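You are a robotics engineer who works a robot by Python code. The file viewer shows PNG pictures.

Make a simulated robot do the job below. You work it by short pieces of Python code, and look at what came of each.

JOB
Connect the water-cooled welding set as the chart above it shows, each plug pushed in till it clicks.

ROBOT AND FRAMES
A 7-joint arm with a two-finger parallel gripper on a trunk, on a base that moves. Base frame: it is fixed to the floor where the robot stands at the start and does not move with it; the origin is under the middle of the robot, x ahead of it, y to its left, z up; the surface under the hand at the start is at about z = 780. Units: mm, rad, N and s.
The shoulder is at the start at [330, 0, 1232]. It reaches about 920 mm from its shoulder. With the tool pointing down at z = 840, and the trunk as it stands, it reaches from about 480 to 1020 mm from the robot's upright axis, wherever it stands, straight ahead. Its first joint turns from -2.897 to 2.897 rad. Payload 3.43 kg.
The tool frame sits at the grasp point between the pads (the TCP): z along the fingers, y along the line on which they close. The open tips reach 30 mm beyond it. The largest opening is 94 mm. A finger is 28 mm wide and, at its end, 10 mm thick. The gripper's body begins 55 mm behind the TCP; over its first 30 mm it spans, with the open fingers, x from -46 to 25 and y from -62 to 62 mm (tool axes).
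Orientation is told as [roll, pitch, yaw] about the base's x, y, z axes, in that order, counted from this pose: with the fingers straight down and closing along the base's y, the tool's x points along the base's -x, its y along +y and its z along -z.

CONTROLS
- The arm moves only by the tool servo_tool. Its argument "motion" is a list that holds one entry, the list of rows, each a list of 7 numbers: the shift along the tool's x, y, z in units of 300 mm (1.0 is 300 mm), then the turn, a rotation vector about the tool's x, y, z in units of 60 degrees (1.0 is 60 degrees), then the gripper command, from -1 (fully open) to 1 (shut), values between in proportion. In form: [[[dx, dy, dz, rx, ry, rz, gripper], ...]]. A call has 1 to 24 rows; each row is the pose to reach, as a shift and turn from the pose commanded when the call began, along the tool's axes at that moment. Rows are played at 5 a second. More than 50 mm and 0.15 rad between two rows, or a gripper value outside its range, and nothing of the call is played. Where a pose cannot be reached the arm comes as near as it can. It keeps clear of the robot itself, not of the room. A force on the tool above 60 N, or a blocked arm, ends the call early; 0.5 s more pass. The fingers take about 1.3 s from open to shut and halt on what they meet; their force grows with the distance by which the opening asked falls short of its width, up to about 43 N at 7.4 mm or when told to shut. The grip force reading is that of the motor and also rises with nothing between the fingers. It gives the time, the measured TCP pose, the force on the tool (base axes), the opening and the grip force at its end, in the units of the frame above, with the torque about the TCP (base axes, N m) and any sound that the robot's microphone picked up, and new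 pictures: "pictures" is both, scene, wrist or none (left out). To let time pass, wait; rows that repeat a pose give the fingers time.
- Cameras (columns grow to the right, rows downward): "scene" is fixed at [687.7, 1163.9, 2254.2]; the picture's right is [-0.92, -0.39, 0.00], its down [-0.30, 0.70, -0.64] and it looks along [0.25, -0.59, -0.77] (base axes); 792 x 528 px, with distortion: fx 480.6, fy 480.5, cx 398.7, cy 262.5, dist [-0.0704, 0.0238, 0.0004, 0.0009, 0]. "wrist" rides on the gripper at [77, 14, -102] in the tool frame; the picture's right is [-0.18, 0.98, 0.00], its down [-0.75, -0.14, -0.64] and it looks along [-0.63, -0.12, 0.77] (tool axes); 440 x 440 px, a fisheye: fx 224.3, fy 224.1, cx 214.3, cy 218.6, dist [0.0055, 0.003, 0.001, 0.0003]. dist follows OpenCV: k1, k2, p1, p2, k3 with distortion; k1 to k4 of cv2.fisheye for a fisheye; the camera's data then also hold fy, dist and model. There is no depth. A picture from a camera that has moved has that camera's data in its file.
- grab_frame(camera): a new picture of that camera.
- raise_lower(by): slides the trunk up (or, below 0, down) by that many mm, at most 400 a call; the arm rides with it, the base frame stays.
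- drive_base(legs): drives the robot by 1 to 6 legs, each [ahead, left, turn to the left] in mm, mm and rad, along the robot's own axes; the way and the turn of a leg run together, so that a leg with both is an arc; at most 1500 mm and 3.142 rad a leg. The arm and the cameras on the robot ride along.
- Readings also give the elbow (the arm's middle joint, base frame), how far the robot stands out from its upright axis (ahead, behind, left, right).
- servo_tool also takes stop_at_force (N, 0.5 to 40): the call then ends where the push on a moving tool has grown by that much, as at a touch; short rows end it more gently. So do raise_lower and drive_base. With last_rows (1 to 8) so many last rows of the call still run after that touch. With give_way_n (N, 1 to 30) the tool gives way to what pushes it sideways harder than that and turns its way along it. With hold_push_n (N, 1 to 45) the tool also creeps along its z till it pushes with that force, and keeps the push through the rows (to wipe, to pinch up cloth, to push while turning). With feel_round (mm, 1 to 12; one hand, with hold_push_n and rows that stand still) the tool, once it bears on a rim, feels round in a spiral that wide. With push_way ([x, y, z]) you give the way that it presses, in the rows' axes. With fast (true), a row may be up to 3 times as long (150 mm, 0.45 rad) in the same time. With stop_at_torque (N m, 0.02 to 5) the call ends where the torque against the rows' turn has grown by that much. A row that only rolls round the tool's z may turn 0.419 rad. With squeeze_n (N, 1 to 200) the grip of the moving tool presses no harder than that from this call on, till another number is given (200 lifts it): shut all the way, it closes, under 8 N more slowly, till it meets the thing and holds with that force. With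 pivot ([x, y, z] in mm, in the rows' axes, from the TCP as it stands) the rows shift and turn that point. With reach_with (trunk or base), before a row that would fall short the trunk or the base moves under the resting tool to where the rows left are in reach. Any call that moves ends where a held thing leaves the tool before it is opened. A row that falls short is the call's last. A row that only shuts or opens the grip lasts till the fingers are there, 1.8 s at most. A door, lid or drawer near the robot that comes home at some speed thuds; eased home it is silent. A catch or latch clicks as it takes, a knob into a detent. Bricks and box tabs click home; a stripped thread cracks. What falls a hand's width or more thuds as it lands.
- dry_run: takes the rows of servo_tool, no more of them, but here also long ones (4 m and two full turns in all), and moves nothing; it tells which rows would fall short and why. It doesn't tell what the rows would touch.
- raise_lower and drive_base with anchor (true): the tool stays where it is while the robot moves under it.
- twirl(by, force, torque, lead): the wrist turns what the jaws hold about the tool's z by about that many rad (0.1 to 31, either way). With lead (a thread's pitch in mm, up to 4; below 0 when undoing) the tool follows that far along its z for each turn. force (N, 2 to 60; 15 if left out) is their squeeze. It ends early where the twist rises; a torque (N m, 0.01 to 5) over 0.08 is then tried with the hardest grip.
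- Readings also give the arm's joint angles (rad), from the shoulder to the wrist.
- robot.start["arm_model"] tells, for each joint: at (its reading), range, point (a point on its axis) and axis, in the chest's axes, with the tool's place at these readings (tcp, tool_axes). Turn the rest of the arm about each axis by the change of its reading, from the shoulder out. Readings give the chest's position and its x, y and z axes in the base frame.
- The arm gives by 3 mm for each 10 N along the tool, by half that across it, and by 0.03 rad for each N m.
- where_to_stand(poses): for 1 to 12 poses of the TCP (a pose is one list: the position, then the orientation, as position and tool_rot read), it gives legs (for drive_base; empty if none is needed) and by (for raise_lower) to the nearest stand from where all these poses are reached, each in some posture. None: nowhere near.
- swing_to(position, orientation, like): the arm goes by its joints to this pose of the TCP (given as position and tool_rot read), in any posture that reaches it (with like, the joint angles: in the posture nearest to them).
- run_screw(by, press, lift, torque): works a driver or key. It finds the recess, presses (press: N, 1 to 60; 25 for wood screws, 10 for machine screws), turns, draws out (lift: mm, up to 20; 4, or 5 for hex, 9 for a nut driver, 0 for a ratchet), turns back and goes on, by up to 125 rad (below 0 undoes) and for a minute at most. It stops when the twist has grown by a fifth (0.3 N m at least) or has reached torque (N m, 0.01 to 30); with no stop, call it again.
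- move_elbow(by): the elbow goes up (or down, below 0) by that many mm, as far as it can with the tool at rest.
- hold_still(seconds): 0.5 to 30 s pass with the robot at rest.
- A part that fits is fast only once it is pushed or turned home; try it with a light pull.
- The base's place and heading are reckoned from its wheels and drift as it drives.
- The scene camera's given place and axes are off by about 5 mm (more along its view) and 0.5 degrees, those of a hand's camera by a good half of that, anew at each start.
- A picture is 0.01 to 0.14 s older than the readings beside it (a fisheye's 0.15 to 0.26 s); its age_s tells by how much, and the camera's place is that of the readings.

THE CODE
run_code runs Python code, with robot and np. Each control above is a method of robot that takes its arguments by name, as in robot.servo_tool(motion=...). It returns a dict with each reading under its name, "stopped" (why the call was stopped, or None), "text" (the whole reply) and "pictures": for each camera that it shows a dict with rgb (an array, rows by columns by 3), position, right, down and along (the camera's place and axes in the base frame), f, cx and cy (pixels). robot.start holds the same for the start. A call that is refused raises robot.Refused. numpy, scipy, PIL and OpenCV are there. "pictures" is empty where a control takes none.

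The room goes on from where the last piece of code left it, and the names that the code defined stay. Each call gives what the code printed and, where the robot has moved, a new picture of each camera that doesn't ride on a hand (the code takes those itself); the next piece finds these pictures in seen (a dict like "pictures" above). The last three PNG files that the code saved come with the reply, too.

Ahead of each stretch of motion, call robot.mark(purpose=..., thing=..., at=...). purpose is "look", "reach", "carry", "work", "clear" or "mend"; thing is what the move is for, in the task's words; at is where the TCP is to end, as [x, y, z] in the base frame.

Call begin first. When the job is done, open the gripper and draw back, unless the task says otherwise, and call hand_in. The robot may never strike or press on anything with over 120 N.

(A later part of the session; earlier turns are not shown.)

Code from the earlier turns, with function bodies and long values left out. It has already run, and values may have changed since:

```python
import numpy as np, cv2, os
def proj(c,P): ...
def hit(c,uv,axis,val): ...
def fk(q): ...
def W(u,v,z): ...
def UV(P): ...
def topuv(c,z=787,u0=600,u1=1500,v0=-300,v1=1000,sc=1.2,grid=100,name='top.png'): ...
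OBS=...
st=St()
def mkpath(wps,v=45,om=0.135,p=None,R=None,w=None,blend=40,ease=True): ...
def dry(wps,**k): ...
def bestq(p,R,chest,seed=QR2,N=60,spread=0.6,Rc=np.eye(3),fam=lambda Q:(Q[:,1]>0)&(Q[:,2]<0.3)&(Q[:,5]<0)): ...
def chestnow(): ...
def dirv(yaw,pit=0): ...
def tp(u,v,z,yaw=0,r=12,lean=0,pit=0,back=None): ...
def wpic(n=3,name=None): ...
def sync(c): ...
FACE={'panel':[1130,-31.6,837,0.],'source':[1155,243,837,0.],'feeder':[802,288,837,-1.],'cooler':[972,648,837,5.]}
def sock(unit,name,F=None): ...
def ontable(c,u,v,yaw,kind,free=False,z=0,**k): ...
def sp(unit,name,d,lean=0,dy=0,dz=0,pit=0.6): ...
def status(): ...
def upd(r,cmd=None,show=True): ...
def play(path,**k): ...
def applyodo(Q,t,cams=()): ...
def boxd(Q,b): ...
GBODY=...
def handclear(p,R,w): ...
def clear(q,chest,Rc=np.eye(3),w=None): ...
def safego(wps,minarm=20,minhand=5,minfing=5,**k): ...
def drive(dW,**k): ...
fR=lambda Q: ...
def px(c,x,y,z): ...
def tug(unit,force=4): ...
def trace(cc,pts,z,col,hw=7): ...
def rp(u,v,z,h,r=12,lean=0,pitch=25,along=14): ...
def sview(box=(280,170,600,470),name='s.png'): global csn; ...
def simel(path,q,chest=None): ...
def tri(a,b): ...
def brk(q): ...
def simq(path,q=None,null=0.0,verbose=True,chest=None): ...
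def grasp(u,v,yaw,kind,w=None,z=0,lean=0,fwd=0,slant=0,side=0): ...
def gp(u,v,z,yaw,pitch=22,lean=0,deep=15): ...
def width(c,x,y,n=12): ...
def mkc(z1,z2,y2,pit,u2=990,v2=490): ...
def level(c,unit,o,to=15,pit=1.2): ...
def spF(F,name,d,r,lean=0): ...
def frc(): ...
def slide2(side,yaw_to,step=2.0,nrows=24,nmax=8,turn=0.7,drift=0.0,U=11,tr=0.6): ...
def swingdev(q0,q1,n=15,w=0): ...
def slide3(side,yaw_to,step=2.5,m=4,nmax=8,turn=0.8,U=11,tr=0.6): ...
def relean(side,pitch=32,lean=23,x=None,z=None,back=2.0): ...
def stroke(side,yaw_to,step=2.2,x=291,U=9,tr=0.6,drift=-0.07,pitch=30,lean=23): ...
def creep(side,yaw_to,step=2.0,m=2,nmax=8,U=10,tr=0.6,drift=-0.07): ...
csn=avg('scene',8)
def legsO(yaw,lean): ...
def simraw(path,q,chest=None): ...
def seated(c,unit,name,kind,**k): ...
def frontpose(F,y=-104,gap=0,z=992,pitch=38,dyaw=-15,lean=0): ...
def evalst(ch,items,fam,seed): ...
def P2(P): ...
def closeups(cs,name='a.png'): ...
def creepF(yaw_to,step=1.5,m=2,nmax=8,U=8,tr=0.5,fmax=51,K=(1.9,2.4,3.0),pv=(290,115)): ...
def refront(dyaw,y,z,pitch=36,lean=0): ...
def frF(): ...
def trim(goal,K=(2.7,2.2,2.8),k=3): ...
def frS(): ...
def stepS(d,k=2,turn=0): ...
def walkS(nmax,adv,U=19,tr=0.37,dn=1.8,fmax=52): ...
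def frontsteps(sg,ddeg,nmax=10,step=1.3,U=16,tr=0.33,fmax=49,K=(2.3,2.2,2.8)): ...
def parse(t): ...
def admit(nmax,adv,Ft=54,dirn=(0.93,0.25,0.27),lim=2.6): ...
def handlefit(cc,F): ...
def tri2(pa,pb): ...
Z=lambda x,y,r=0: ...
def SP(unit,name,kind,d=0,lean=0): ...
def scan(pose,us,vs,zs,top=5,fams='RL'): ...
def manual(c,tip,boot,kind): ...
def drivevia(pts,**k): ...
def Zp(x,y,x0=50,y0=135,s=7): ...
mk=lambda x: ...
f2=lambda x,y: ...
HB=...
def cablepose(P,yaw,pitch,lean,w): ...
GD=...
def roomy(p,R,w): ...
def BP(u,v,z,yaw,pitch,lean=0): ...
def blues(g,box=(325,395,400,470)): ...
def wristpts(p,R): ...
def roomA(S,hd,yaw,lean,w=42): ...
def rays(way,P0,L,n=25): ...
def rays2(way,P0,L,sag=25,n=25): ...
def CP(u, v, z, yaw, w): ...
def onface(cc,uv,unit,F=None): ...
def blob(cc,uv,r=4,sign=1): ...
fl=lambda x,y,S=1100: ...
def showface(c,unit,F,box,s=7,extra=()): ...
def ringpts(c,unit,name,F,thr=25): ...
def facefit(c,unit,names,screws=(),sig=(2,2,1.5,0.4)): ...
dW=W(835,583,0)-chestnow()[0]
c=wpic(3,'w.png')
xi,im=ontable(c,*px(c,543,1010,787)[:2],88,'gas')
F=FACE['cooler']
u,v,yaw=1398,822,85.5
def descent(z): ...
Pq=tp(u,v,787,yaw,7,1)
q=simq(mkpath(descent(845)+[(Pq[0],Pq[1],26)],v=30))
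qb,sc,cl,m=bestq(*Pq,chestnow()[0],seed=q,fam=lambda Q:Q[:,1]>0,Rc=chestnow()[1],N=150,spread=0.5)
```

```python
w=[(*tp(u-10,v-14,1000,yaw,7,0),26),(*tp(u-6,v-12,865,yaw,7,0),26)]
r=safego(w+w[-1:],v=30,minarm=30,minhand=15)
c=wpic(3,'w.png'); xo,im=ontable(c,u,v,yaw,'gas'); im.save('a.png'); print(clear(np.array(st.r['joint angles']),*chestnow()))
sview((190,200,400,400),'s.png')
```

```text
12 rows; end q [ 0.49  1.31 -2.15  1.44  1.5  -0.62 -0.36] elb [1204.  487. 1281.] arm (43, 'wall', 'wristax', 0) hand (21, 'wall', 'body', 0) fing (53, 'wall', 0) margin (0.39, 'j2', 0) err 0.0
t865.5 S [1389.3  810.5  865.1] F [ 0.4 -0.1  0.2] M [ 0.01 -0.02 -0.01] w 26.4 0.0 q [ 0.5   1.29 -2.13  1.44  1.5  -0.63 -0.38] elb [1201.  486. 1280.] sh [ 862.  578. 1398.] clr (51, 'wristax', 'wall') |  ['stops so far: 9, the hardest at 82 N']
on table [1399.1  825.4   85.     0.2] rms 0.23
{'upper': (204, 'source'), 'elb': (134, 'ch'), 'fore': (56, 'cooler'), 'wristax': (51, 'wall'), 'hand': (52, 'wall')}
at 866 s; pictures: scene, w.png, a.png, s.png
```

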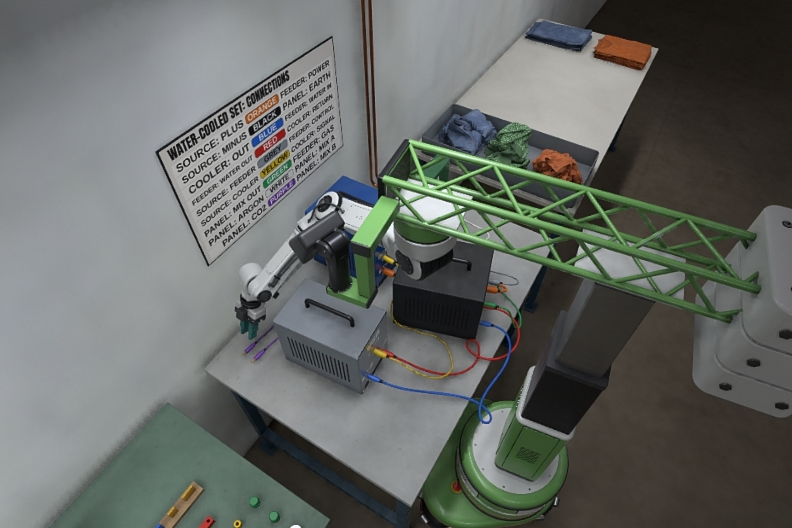

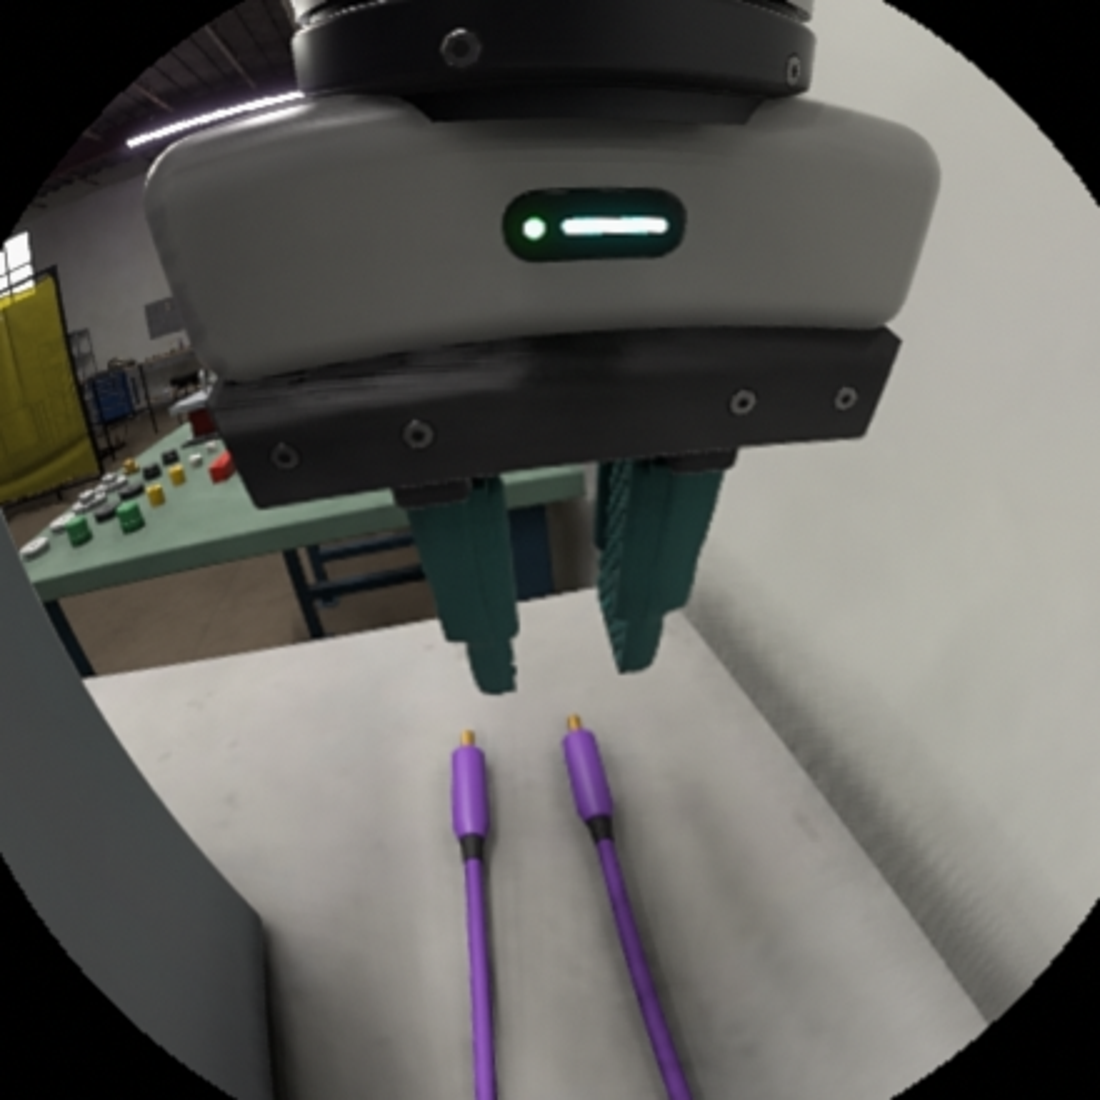

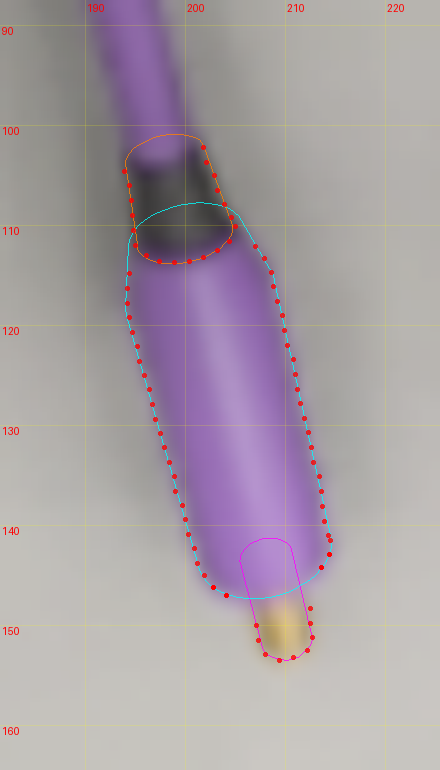

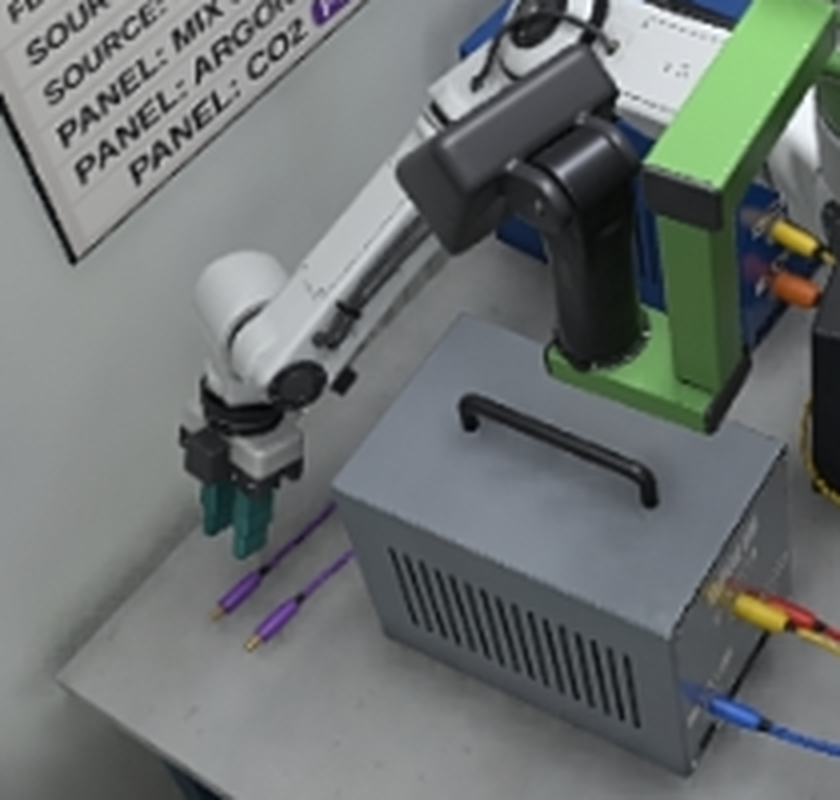

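```python
print('cooler corner',px(c,260,918,780).round(),'rear edge',px(c,988,1024,780).round(),px(c,690,612,780).round())
sync(c); u,v,yaw=xo[:3]; Pq=tp(u,v-1,787,yaw,7,0)
q=simq(mkpath([(Pq[0],Pq[1],26)],v=20))
if st.sim[0]<30:
    r=upd(robot.move_elbow(by=30),(st.p,st.R)); q=simq(mkpath([(Pq[0],Pq[1],26)],v=20))
assert st.sim[0]>=22 and st.sim[1]>=12
c=grasp(u,v,yaw,'gas',26,fwd=-1.5)
```

```text
cooler corner [1265.  769.  780.] rear edge [1484.  655.  780.] [1486.  905.  780.]
5 rows; end q [ 0.35  1.12 -2.08  1.1   1.59 -0.6  -0.58] elb [1187.  541. 1220.] arm (22, 'cooler', 'fore', 4) hand (19, 'wall', 'body', 4) fing (51, 'wall', 4) margin (0.43, 'j3', 0) err 0.0
t866.4 S [1389.3  810.4  865.2] F [0.3 0.  0.1] M [-0.01 -0.01 -0.02] w 26.4 0.1 q [ 0.42  1.4  -2.27  1.44  1.64 -0.49 -0.38] elb [1215.  508. 1311.] sh [ 862.  579. 1398.] clr (52, 'wristax', 'wall') |  ['stops so far: 9, the hardest at 82 N']
5 rows; end q [ 0.31  1.18 -2.2   1.11  1.73 -0.51 -0.59] elb [1197.  553. 1237.] arm (26, 'cooler', 'fore', 4) hand (19, 'wall', 'body', 4) fing (51, 'wall', 4) margin (0.29, 'j3', 0) err 0.0
t867.6 S [1399.7  824.1  792. ] F [-0.2  0.1  0.1] M [-0.01  0.01  0.  ] w 26.4 0.0 q [ 0.34  1.17 -2.16  1.13  1.64 -0.54 -0.54] elb [1194.  543. 1236.] sh [ 861.  580. 1399.] clr (25, 'fore', 'cooler') |  ['stops so far: 9, the hardest at 82 N']
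t869.0 S [1400.2  823.7  785.1] F [-1.1 -0.4  2.1] M [-0.01  0.02  0.02] w 26.4 0.2 q [ 0.33  1.15 -2.15  1.1   1.65 -0.55 -0.57] elb [1192.  549. 1232.] sh [ 861.  580. 1399.] clr (23, 'fore', 'cooler') | stopped in row 4: the force on the tool changed by as much as was asked; th ['stops so far: 9, the hardest at 82 N']
t870.4 S [1401.4  824.4  786.6] F [-0.3 -0.1  0.7] M [-0.02  0.01 -0.02] w 11.9 43.5 q [ 0.33  1.15 -2.15  1.1   1.65 -0.55 -0.57] elb [1191.  546. 1229.] sh [ 861.  580. 1399.] clr (24, 'fore', 'cooler') |  ['mean force: [-0.02, -0.4, 0.62]', 'stops so far: 9, the hardest at 82 N']
expected along, up 0.9 1.1
in hand: along,up,tilt,left,yaw [-0.4  0.3  1.5  0.2  0.7] rms 0.53
at 870 s; pictures: scene, w.png, a.png, h.png
```

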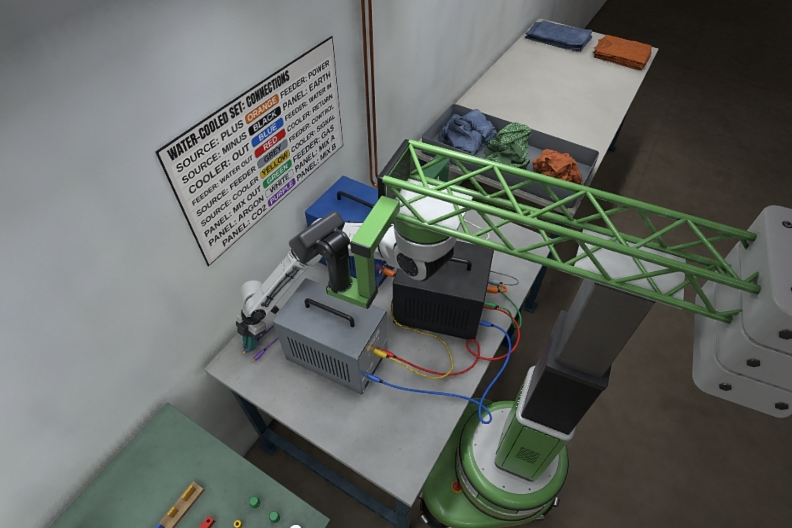

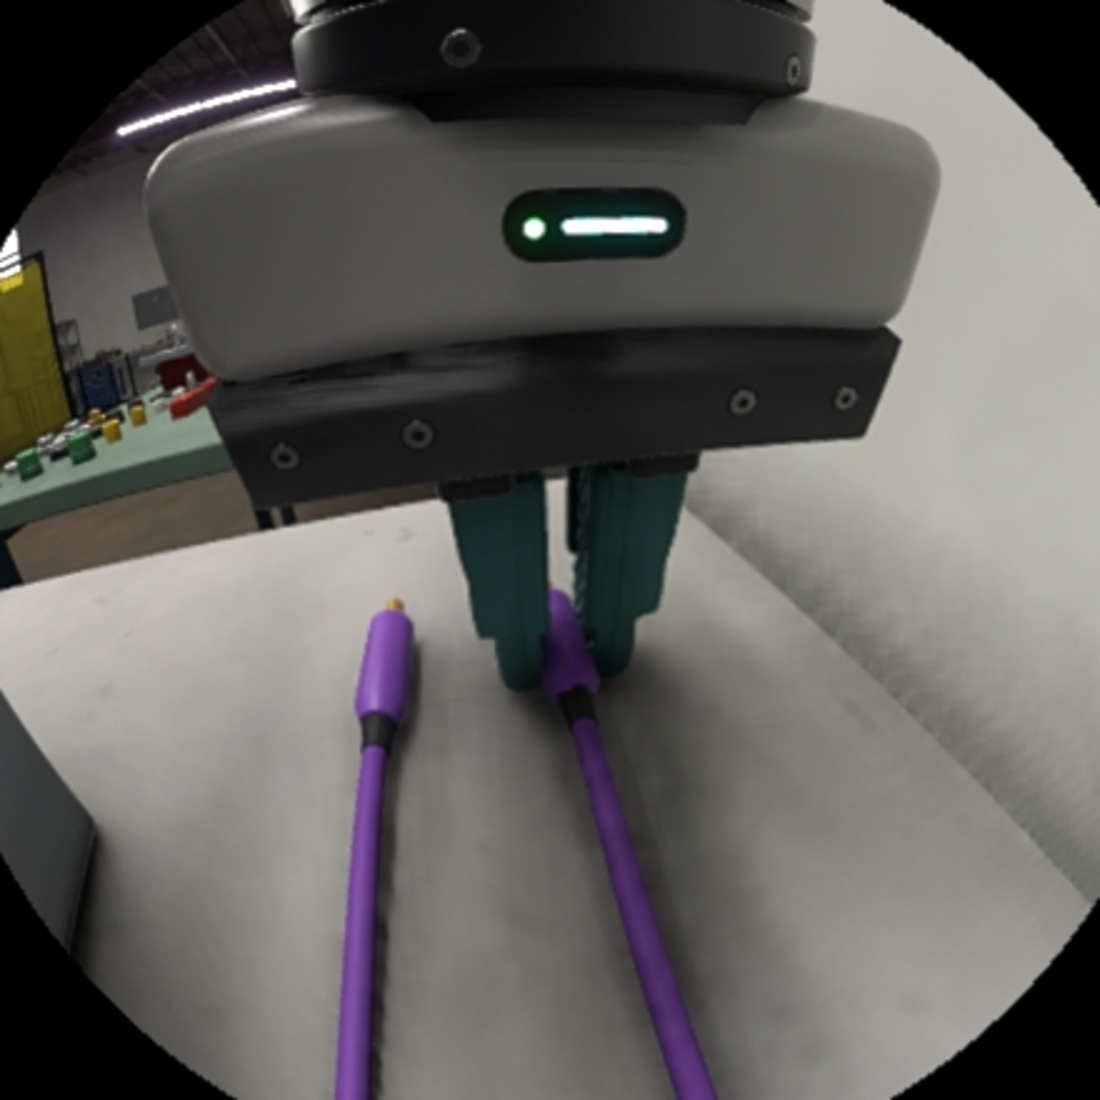

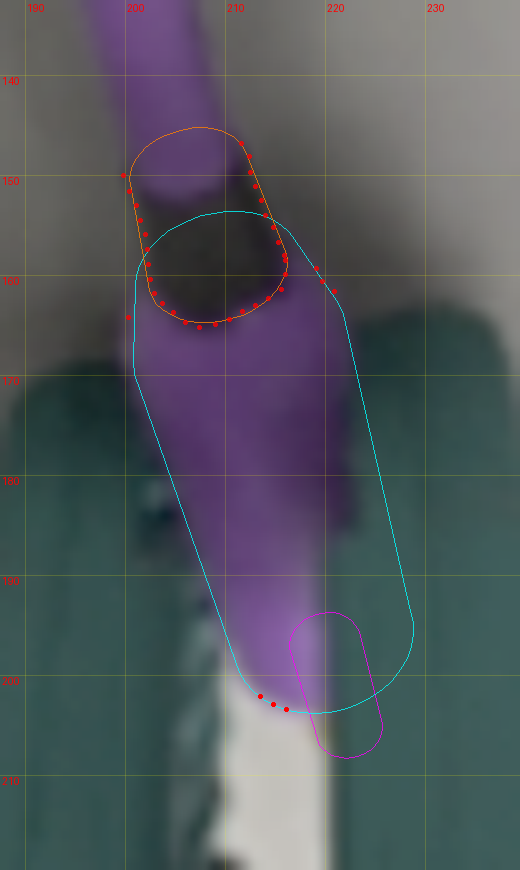

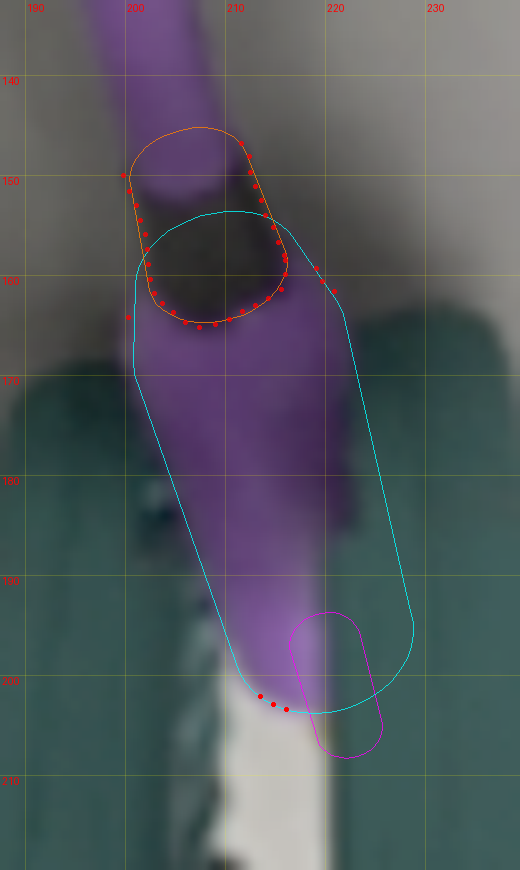

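```python
def PP(u,v,z,yaw,pit=0,lean=0): return (*tp(u,v,z,yaw,7,lean,pit),0)
lift=[PP(1398,824,900,85),PP(1385,820,1100,82,15),PP(1378,815,1300,72,35),PP(1378,790,1480,58,45),PP(1378,770,1610,48,50)]
for k in (3,4,5): q=simq(mkpath(lift[:k],v=30)); print('   brk',st.brk)
dry(lift,v=30);
```

```text
18 rows; end q [ 0.99  1.84 -1.71  2.18  1.63 -0.31  0.1 ] elb [1125.  334. 1492.] arm (29, 'cooler', 'fore', 0) hand (19, 'wall', 'body', 0) fing (57, 'wall', 0) margin (0.33, 'j2', 17) err 0.0
   brk 201
24 rows; end q [ 1.17  1.97 -1.41  2.27  1.31 -0.35  0.73] elb [1068.  308. 1548.] arm (29, 'cooler', 'fore', 0) hand (19, 'wall', 'body', 0) fing (57, 'wall', 0) margin (0.2, 'j2', 22) err 0.0
   brk 201
28 rows; end q [ 1.15  1.93 -1.06  2.19  1.37 -0.69  0.83] elb [1072.  309. 1547.] arm (29, 'cooler', 'fore', 0) hand (19, 'wall', 'body', 0) fing (57, 'wall', 0) margin (0.14, 'j2', 24) err 0.0
   brk 201
every row is in reach
at 870 s; pictures: scene
```

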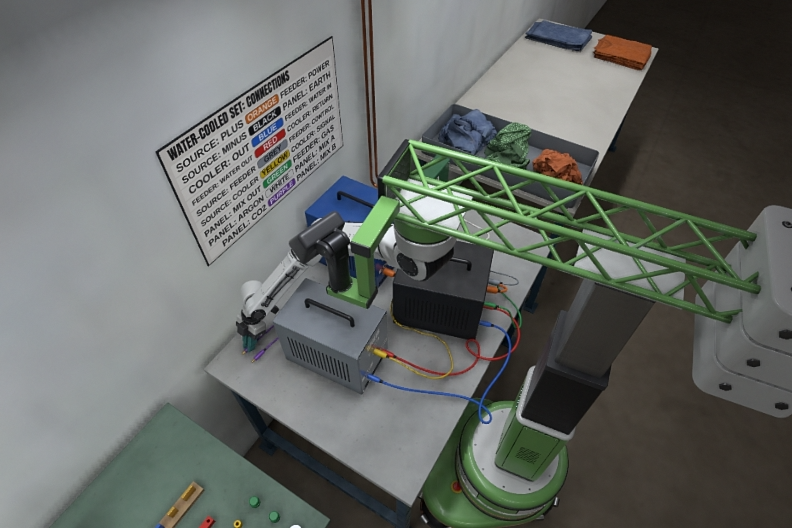

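```python
robot.mark(purpose='carry',thing='purple plug to PANEL: CO2',at=[float(x) for x in sp('panel','CO2',20,10)[0]])
path=mkpath(lift,v=27)
r=play(path)
sview((150,80,420,400),'s.png'); c=wpic(2,'w.png')
```

```text
t874.0 S [1384.7  820.1 1214.2] F [-0.1 -0.7 -0.6] M [-0.01  0.01  0.05] w 11.9 43.0 q [ 0.89  1.74 -1.8   2.07  1.68 -0.44 -0.08] elb [1154.  356. 1456.] sh [ 862.  578. 1400.] clr (94, 'wristax', 'wall') |  ['stops so far: 9, the hardest at 82 N']
t877.6 S [1379.4  770.4 1613.1] F [-0.4 -0.3  0.1] M [-0.03  0.01  0.  ] w 12.0 43.7 q [ 1.13  1.92 -1.04  2.18  1.39 -0.72  0.81] elb [1078.  311. 1541.] sh [ 863.  578. 1399.] clr (212, 'wristax', 'wall') |  ['stops so far: 9, the hardest at 82 N']
at 879 s; pictures: scene, s.png, w.png
```

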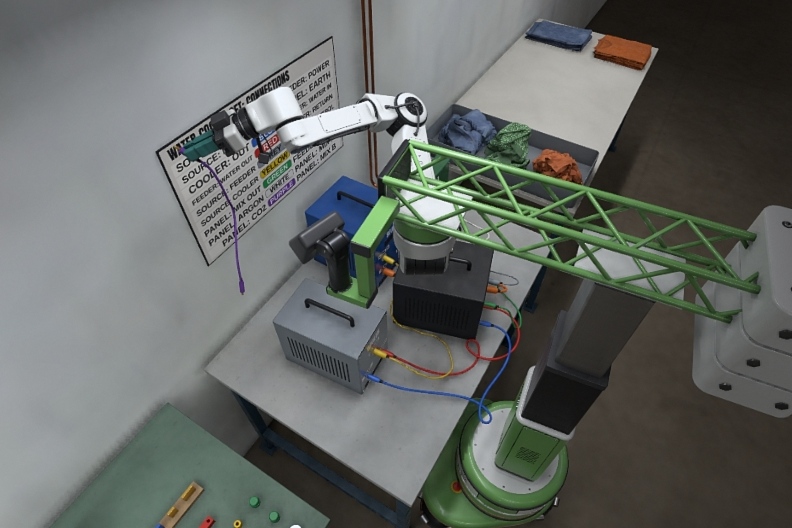

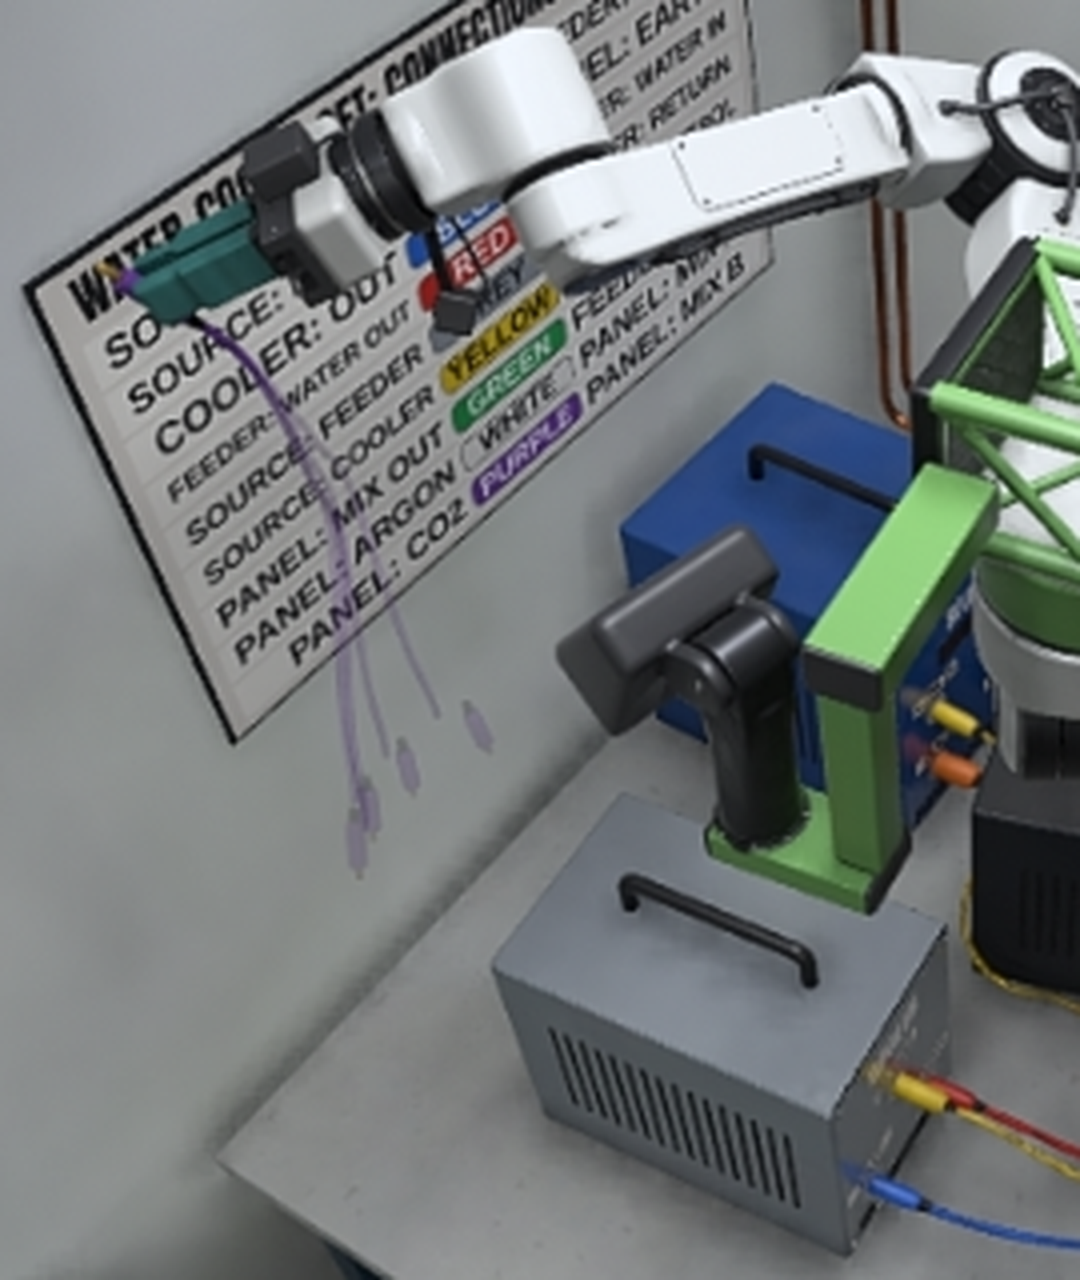

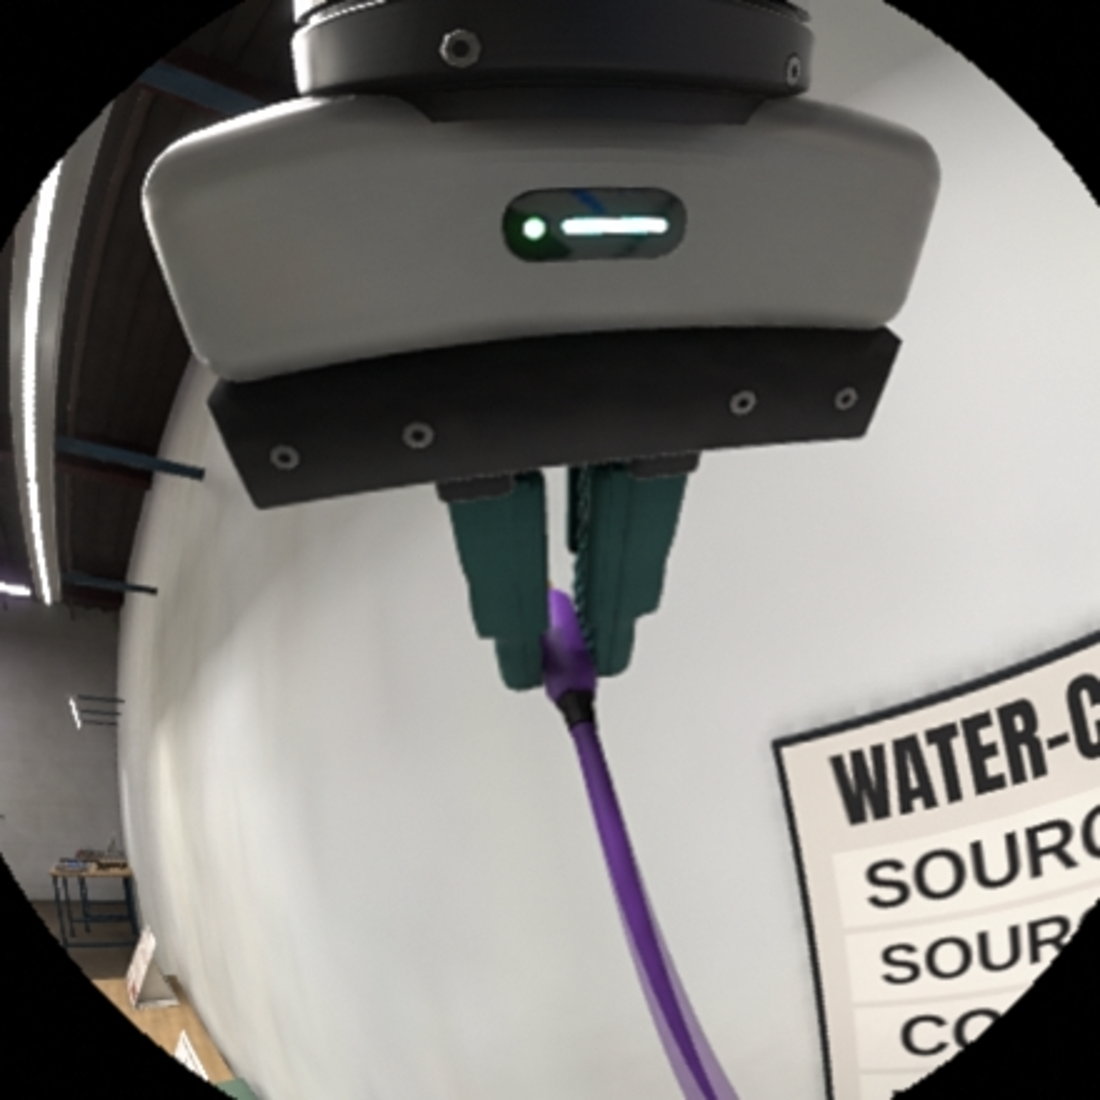

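```python
for z in (1100,1130,1160,1190): print(z,UV(hit(csn,np.array([253.,281.]),2,z)).round())
r=drivevia([(600,300),(450,-320)])
sview((330,60,620,330),'s.png'); c=wpic(2,'w.png')
```

```text
1100 [1360.  719. 1100.]
1130 [1338.  733. 1130.]
1160 [1316.  747. 1160.]
1190 [1294.  760. 1190.]
t890.3 S [ 971.2 -121.7 1612.9] F [ 0.6  0.4 -1.8] M [0.01 0.02 0.  ] w 12.0 43.1 q [ 1.13  1.92 -1.04  2.18  1.39 -0.72  0.81] elb [ 670. -582. 1542.] sh [ 454. -315. 1398.] clr (620, 'wristax', 'wall') |  ['stops so far: 9, the hardest at 82 N']
[[-300.0, -238.0, 0.0], [-237.0, -592.0, 0.0]] [74.1, -389.9, 0.029]
at 892 s; pictures: scene, s.png, w.png
```

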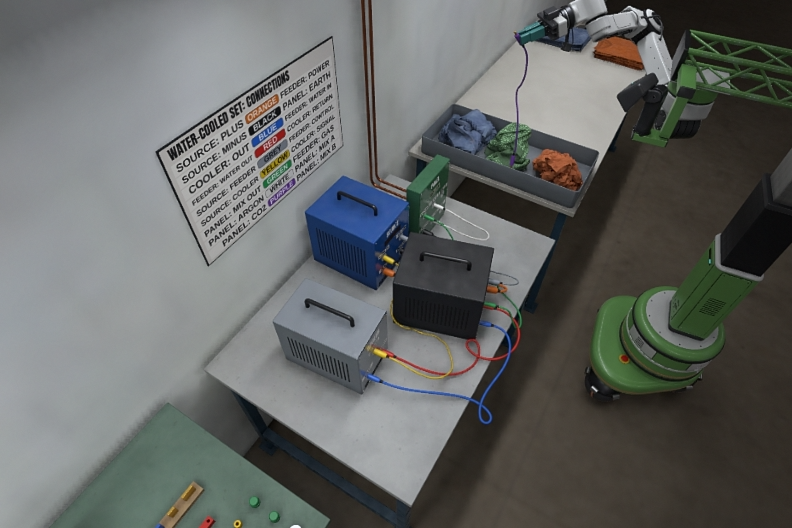

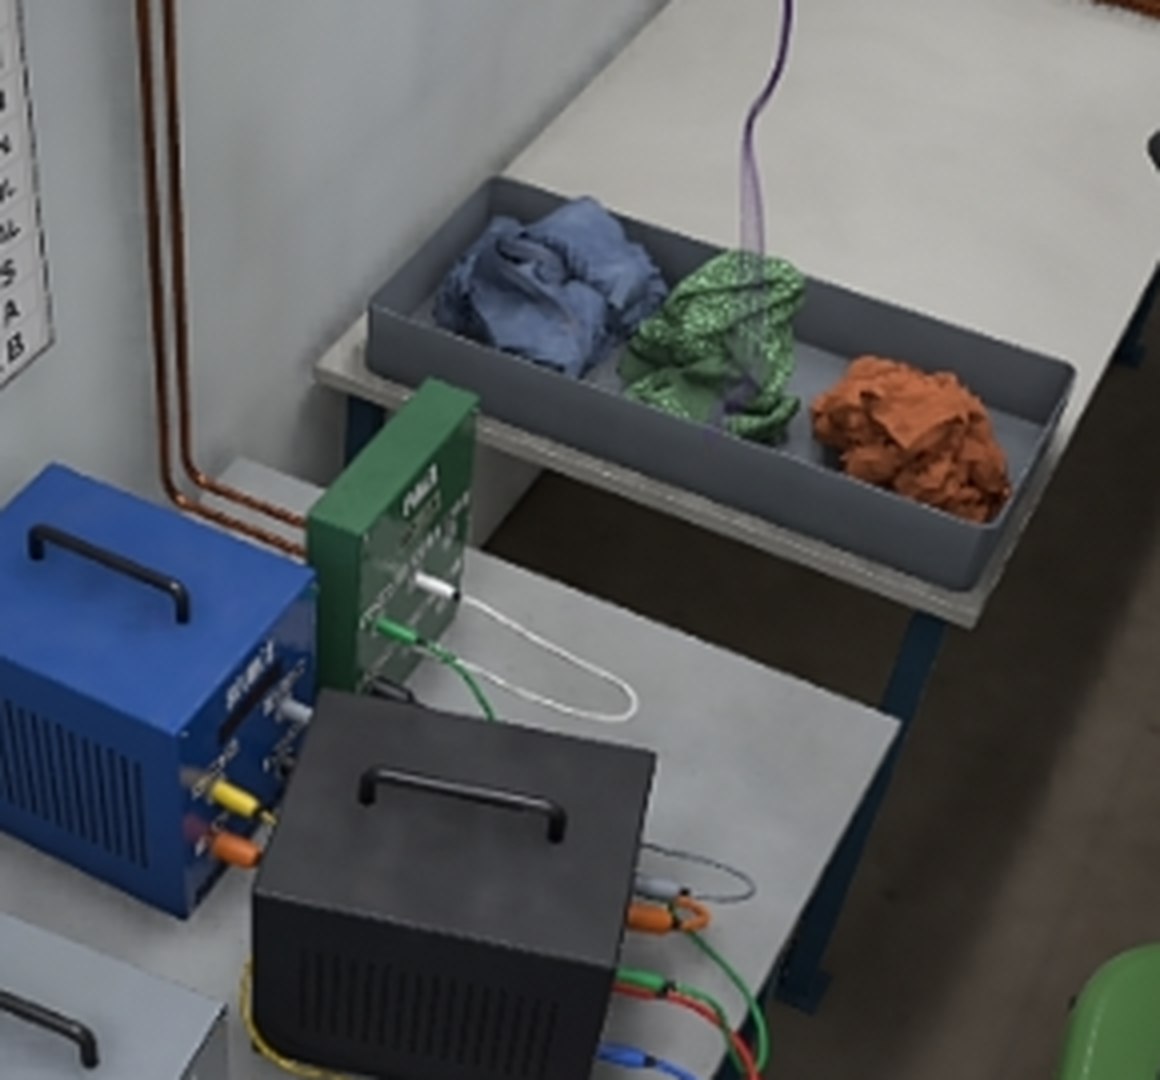

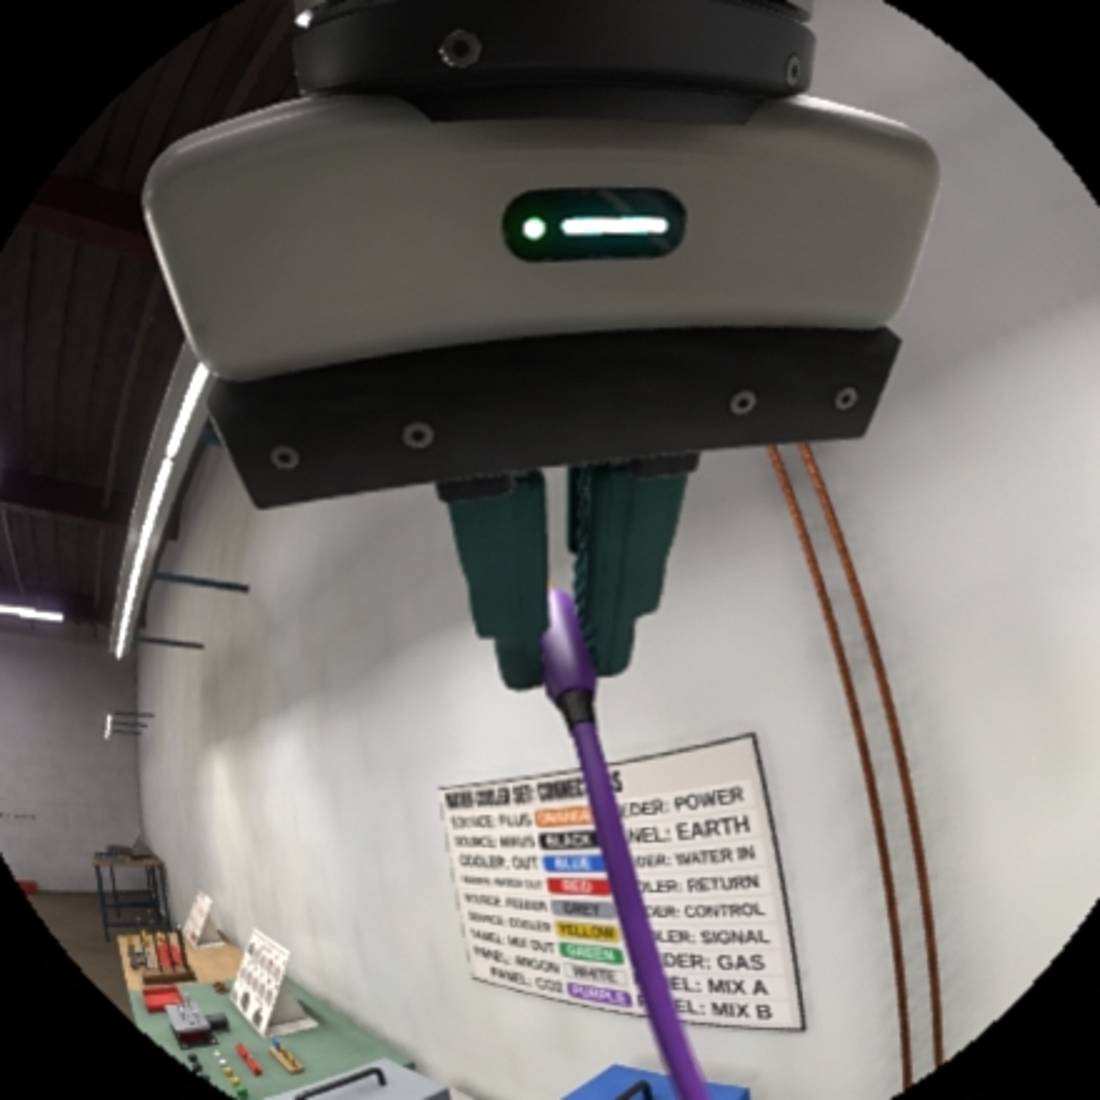

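```python
for z in (1120,1140,1160,1180): print(z,UV(hit(csn,np.array([512.,166.]),2,z)).round())
a1=[PP(930,-50,1480,65,40),PP(860,20,1330,86,25),PP(855,25,1275,88,15)]
a2=[PP(855,-40,1225,88,8),PP(858,-170,1160,85,0)]
a3=[PP(890,-205,1040,65,0),PP(980,-170,930,30,0,4),(*sp('panel','CO2',60,10),0),(*sp('panel','CO2',0,10),0)]
simq(mkpath(a1,v=25)); simq(mkpath(a1+a2,v=25)); simq(mkpath(a1+a2+a3,v=25)); dry(a1+a2+a3,v=25);
for ln in (0,6,10,14): T0=sp('panel','CO2',-2,ln); print(ln,handclear(*T0,12),round(float(boxd(UV(T0[0]+np.r_[GBODY,GD,HB]@T0[1].T),OBS['pMIX A']).min()),1))
```

```text
1120 [ 893. -183. 1120.]
1140 [ 886. -157. 1140.]
1160 [ 879. -132. 1160.]
1180 [ 873. -107. 1180.]
16 rows; end q [ 0.69  1.8  -1.55  2.23  1.66 -0.8   0.19] elb [ 782. -471. 1485.] arm (432, 'panel', 'wristax', 15) hand (326, 'panel', 'body', 15) fing (279, 'feeder', 15) margin (0.26, 'j2', 0) err 0.0
25 rows; end q [ 1.04  1.8  -1.77  2.37  1.61 -0.89 -0.04] elb [ 709. -576. 1475.] arm (389, 'panel', 'wristax', 23) hand (276, 'panel', 'body', 24) fing (273, 'panel', 24) margin (0.19, 'j4', 24) err 0.0
44 rows; end q [ 0.28  1.01 -1.73  0.91  0.92 -0.78  1.1 ] elb [ 767. -319. 1195.] arm (57, 'panel', 'wristax', 43) hand (5, 'panel', 'body', 43) fing (4, 'panel', 43) margin (0.2, 'j4', 22) err 0.0
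every row is in reach
0 {'body': (3, 'panel'), 'cam': (86, 'pMIX A'), 'fing': (2, 'panel')} 6.1
6 {'body': (3, 'panel'), 'cam': (93, 'pMIX A'), 'fing': (2, 'panel')} 14.5
10 {'body': (3, 'panel'), 'cam': (98, 'pMIX A'), 'fing': (2, 'panel')} 20.5
14 {'body': (3, 'panel'), 'cam': (103, 'pMIX A'), 'fing': (2, 'panel')} 26.6
at 896 s; pictures: scene
```

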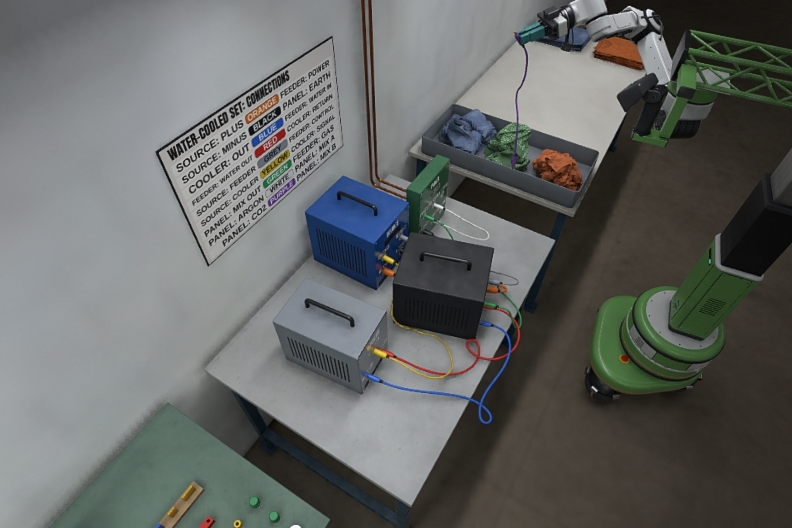

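```python
a1=[PP(935,-55,1480,65,40),PP(885,20,1335,86,25),PP(880,35,1270,88,15)]
r=safego(a1,v=20,om=0.09)
sview((400,100,600,330),'s.png'); c=wpic(2,'w.png')
```

```text
20 rows; end q [ 0.65  1.78 -1.56  2.13  1.68 -0.83  0.12] elb [ 790. -458. 1475.] arm (414, 'panel', 'wristax', 19) hand (306, 'panel', 'body', 19) fing (274, 'feeder', 19) margin (0.26, 'j2', 0) err 0.0
t903.4 S [ 880.7   36.6 1270. ] F [-0.   0.3 -0.7] M [ 0.05 -0.03 -0.01] w 12.0 42.6 q [ 0.65  1.76 -1.55  2.13  1.67 -0.84  0.12] elb [ 789. -459. 1471.] sh [ 454. -315. 1398.] clr (412, 'wristax', 'panel') |  ['stops so far: 9, the hardest at 82 N']
at 905 s; pictures: scene, s.png, w.png
```

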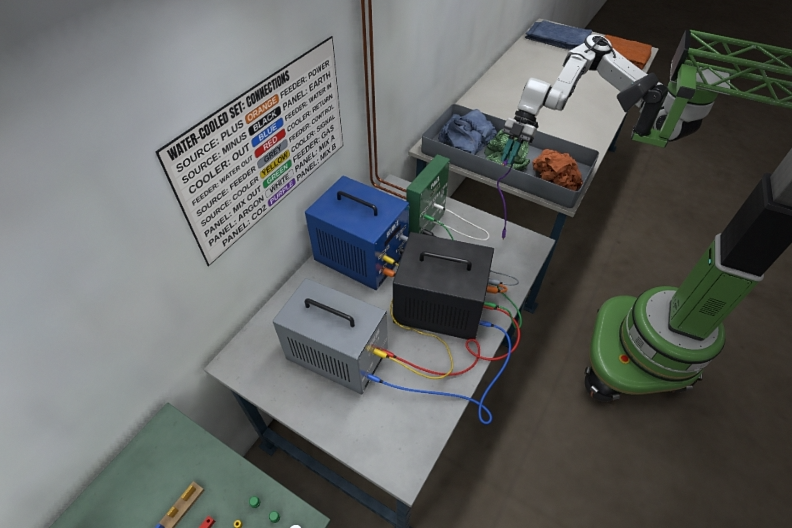

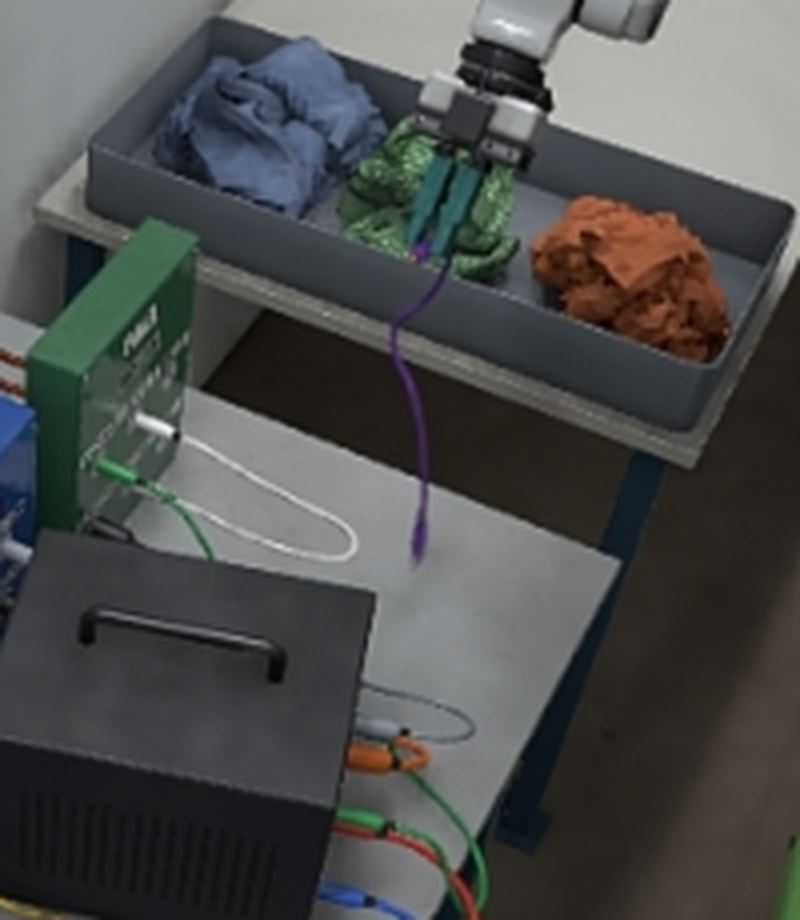

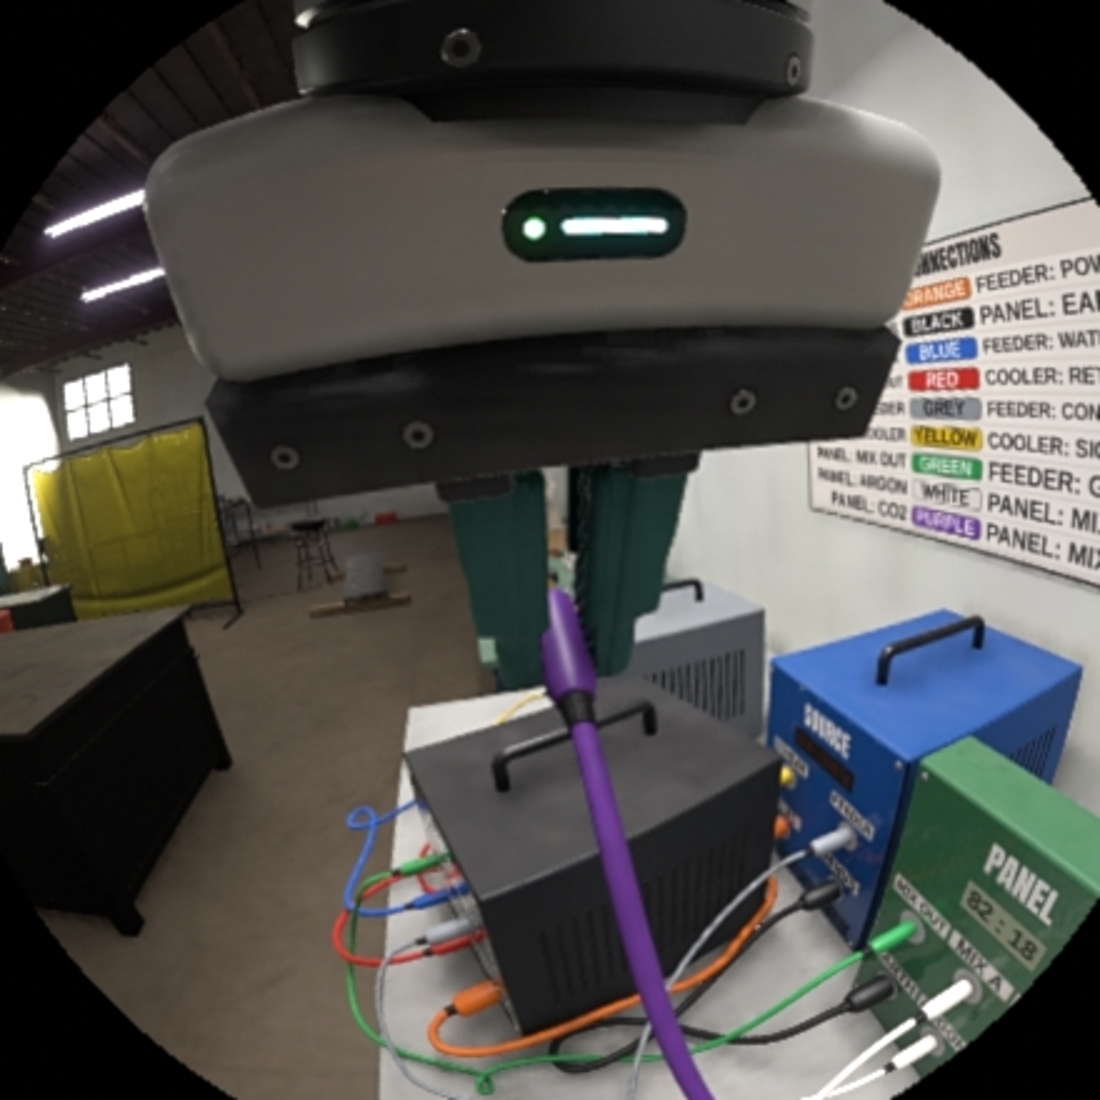

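```python
for z in (790,810,830): print(z,UV(hit(csn,np.array([503.6,241.3]),2,z)).round())
print([ (n,proj(c,W(*sock(u_,n))).round(1).tolist()) for u_,n in (('panel','MIX OUT'),('panel','MIX A'),('panel','EARTH'),('source','FEEDER'),('source','MINUS'))])
print([fl(*p).round(1).tolist() for p in ((913,927),(966,986),(888,988),(846,834),(833,890))])
topuv(c,z=784,u0=600,u1=1200,v0=-250,v1=250,sc=2,grid=50,name='top.png'); topuv(csn,z=784,u0=600,u1=1200,v0=-300,v1=250,sc=2,grid=50,name='a.png')
```

```text
790 [ 842. -122.  790.]
810 [ 837. -103.  810.]
830 [833. -84. 830.]
[('MIX OUT', [72.9, 57.7]), ('MIX A', [50.4, 32.0]), ('EARTH', [84.1, 35.0]), ('FEEDER', [99.9, 97.6]), ('MINUS', [105.2, 76.5])]
[[74.1, 68.5], [52.9, 44.9], [84.1, 44.1], [100.9, 105.7], [106.1, 83.3]]
at 905 s; pictures: top.png, a.png
```

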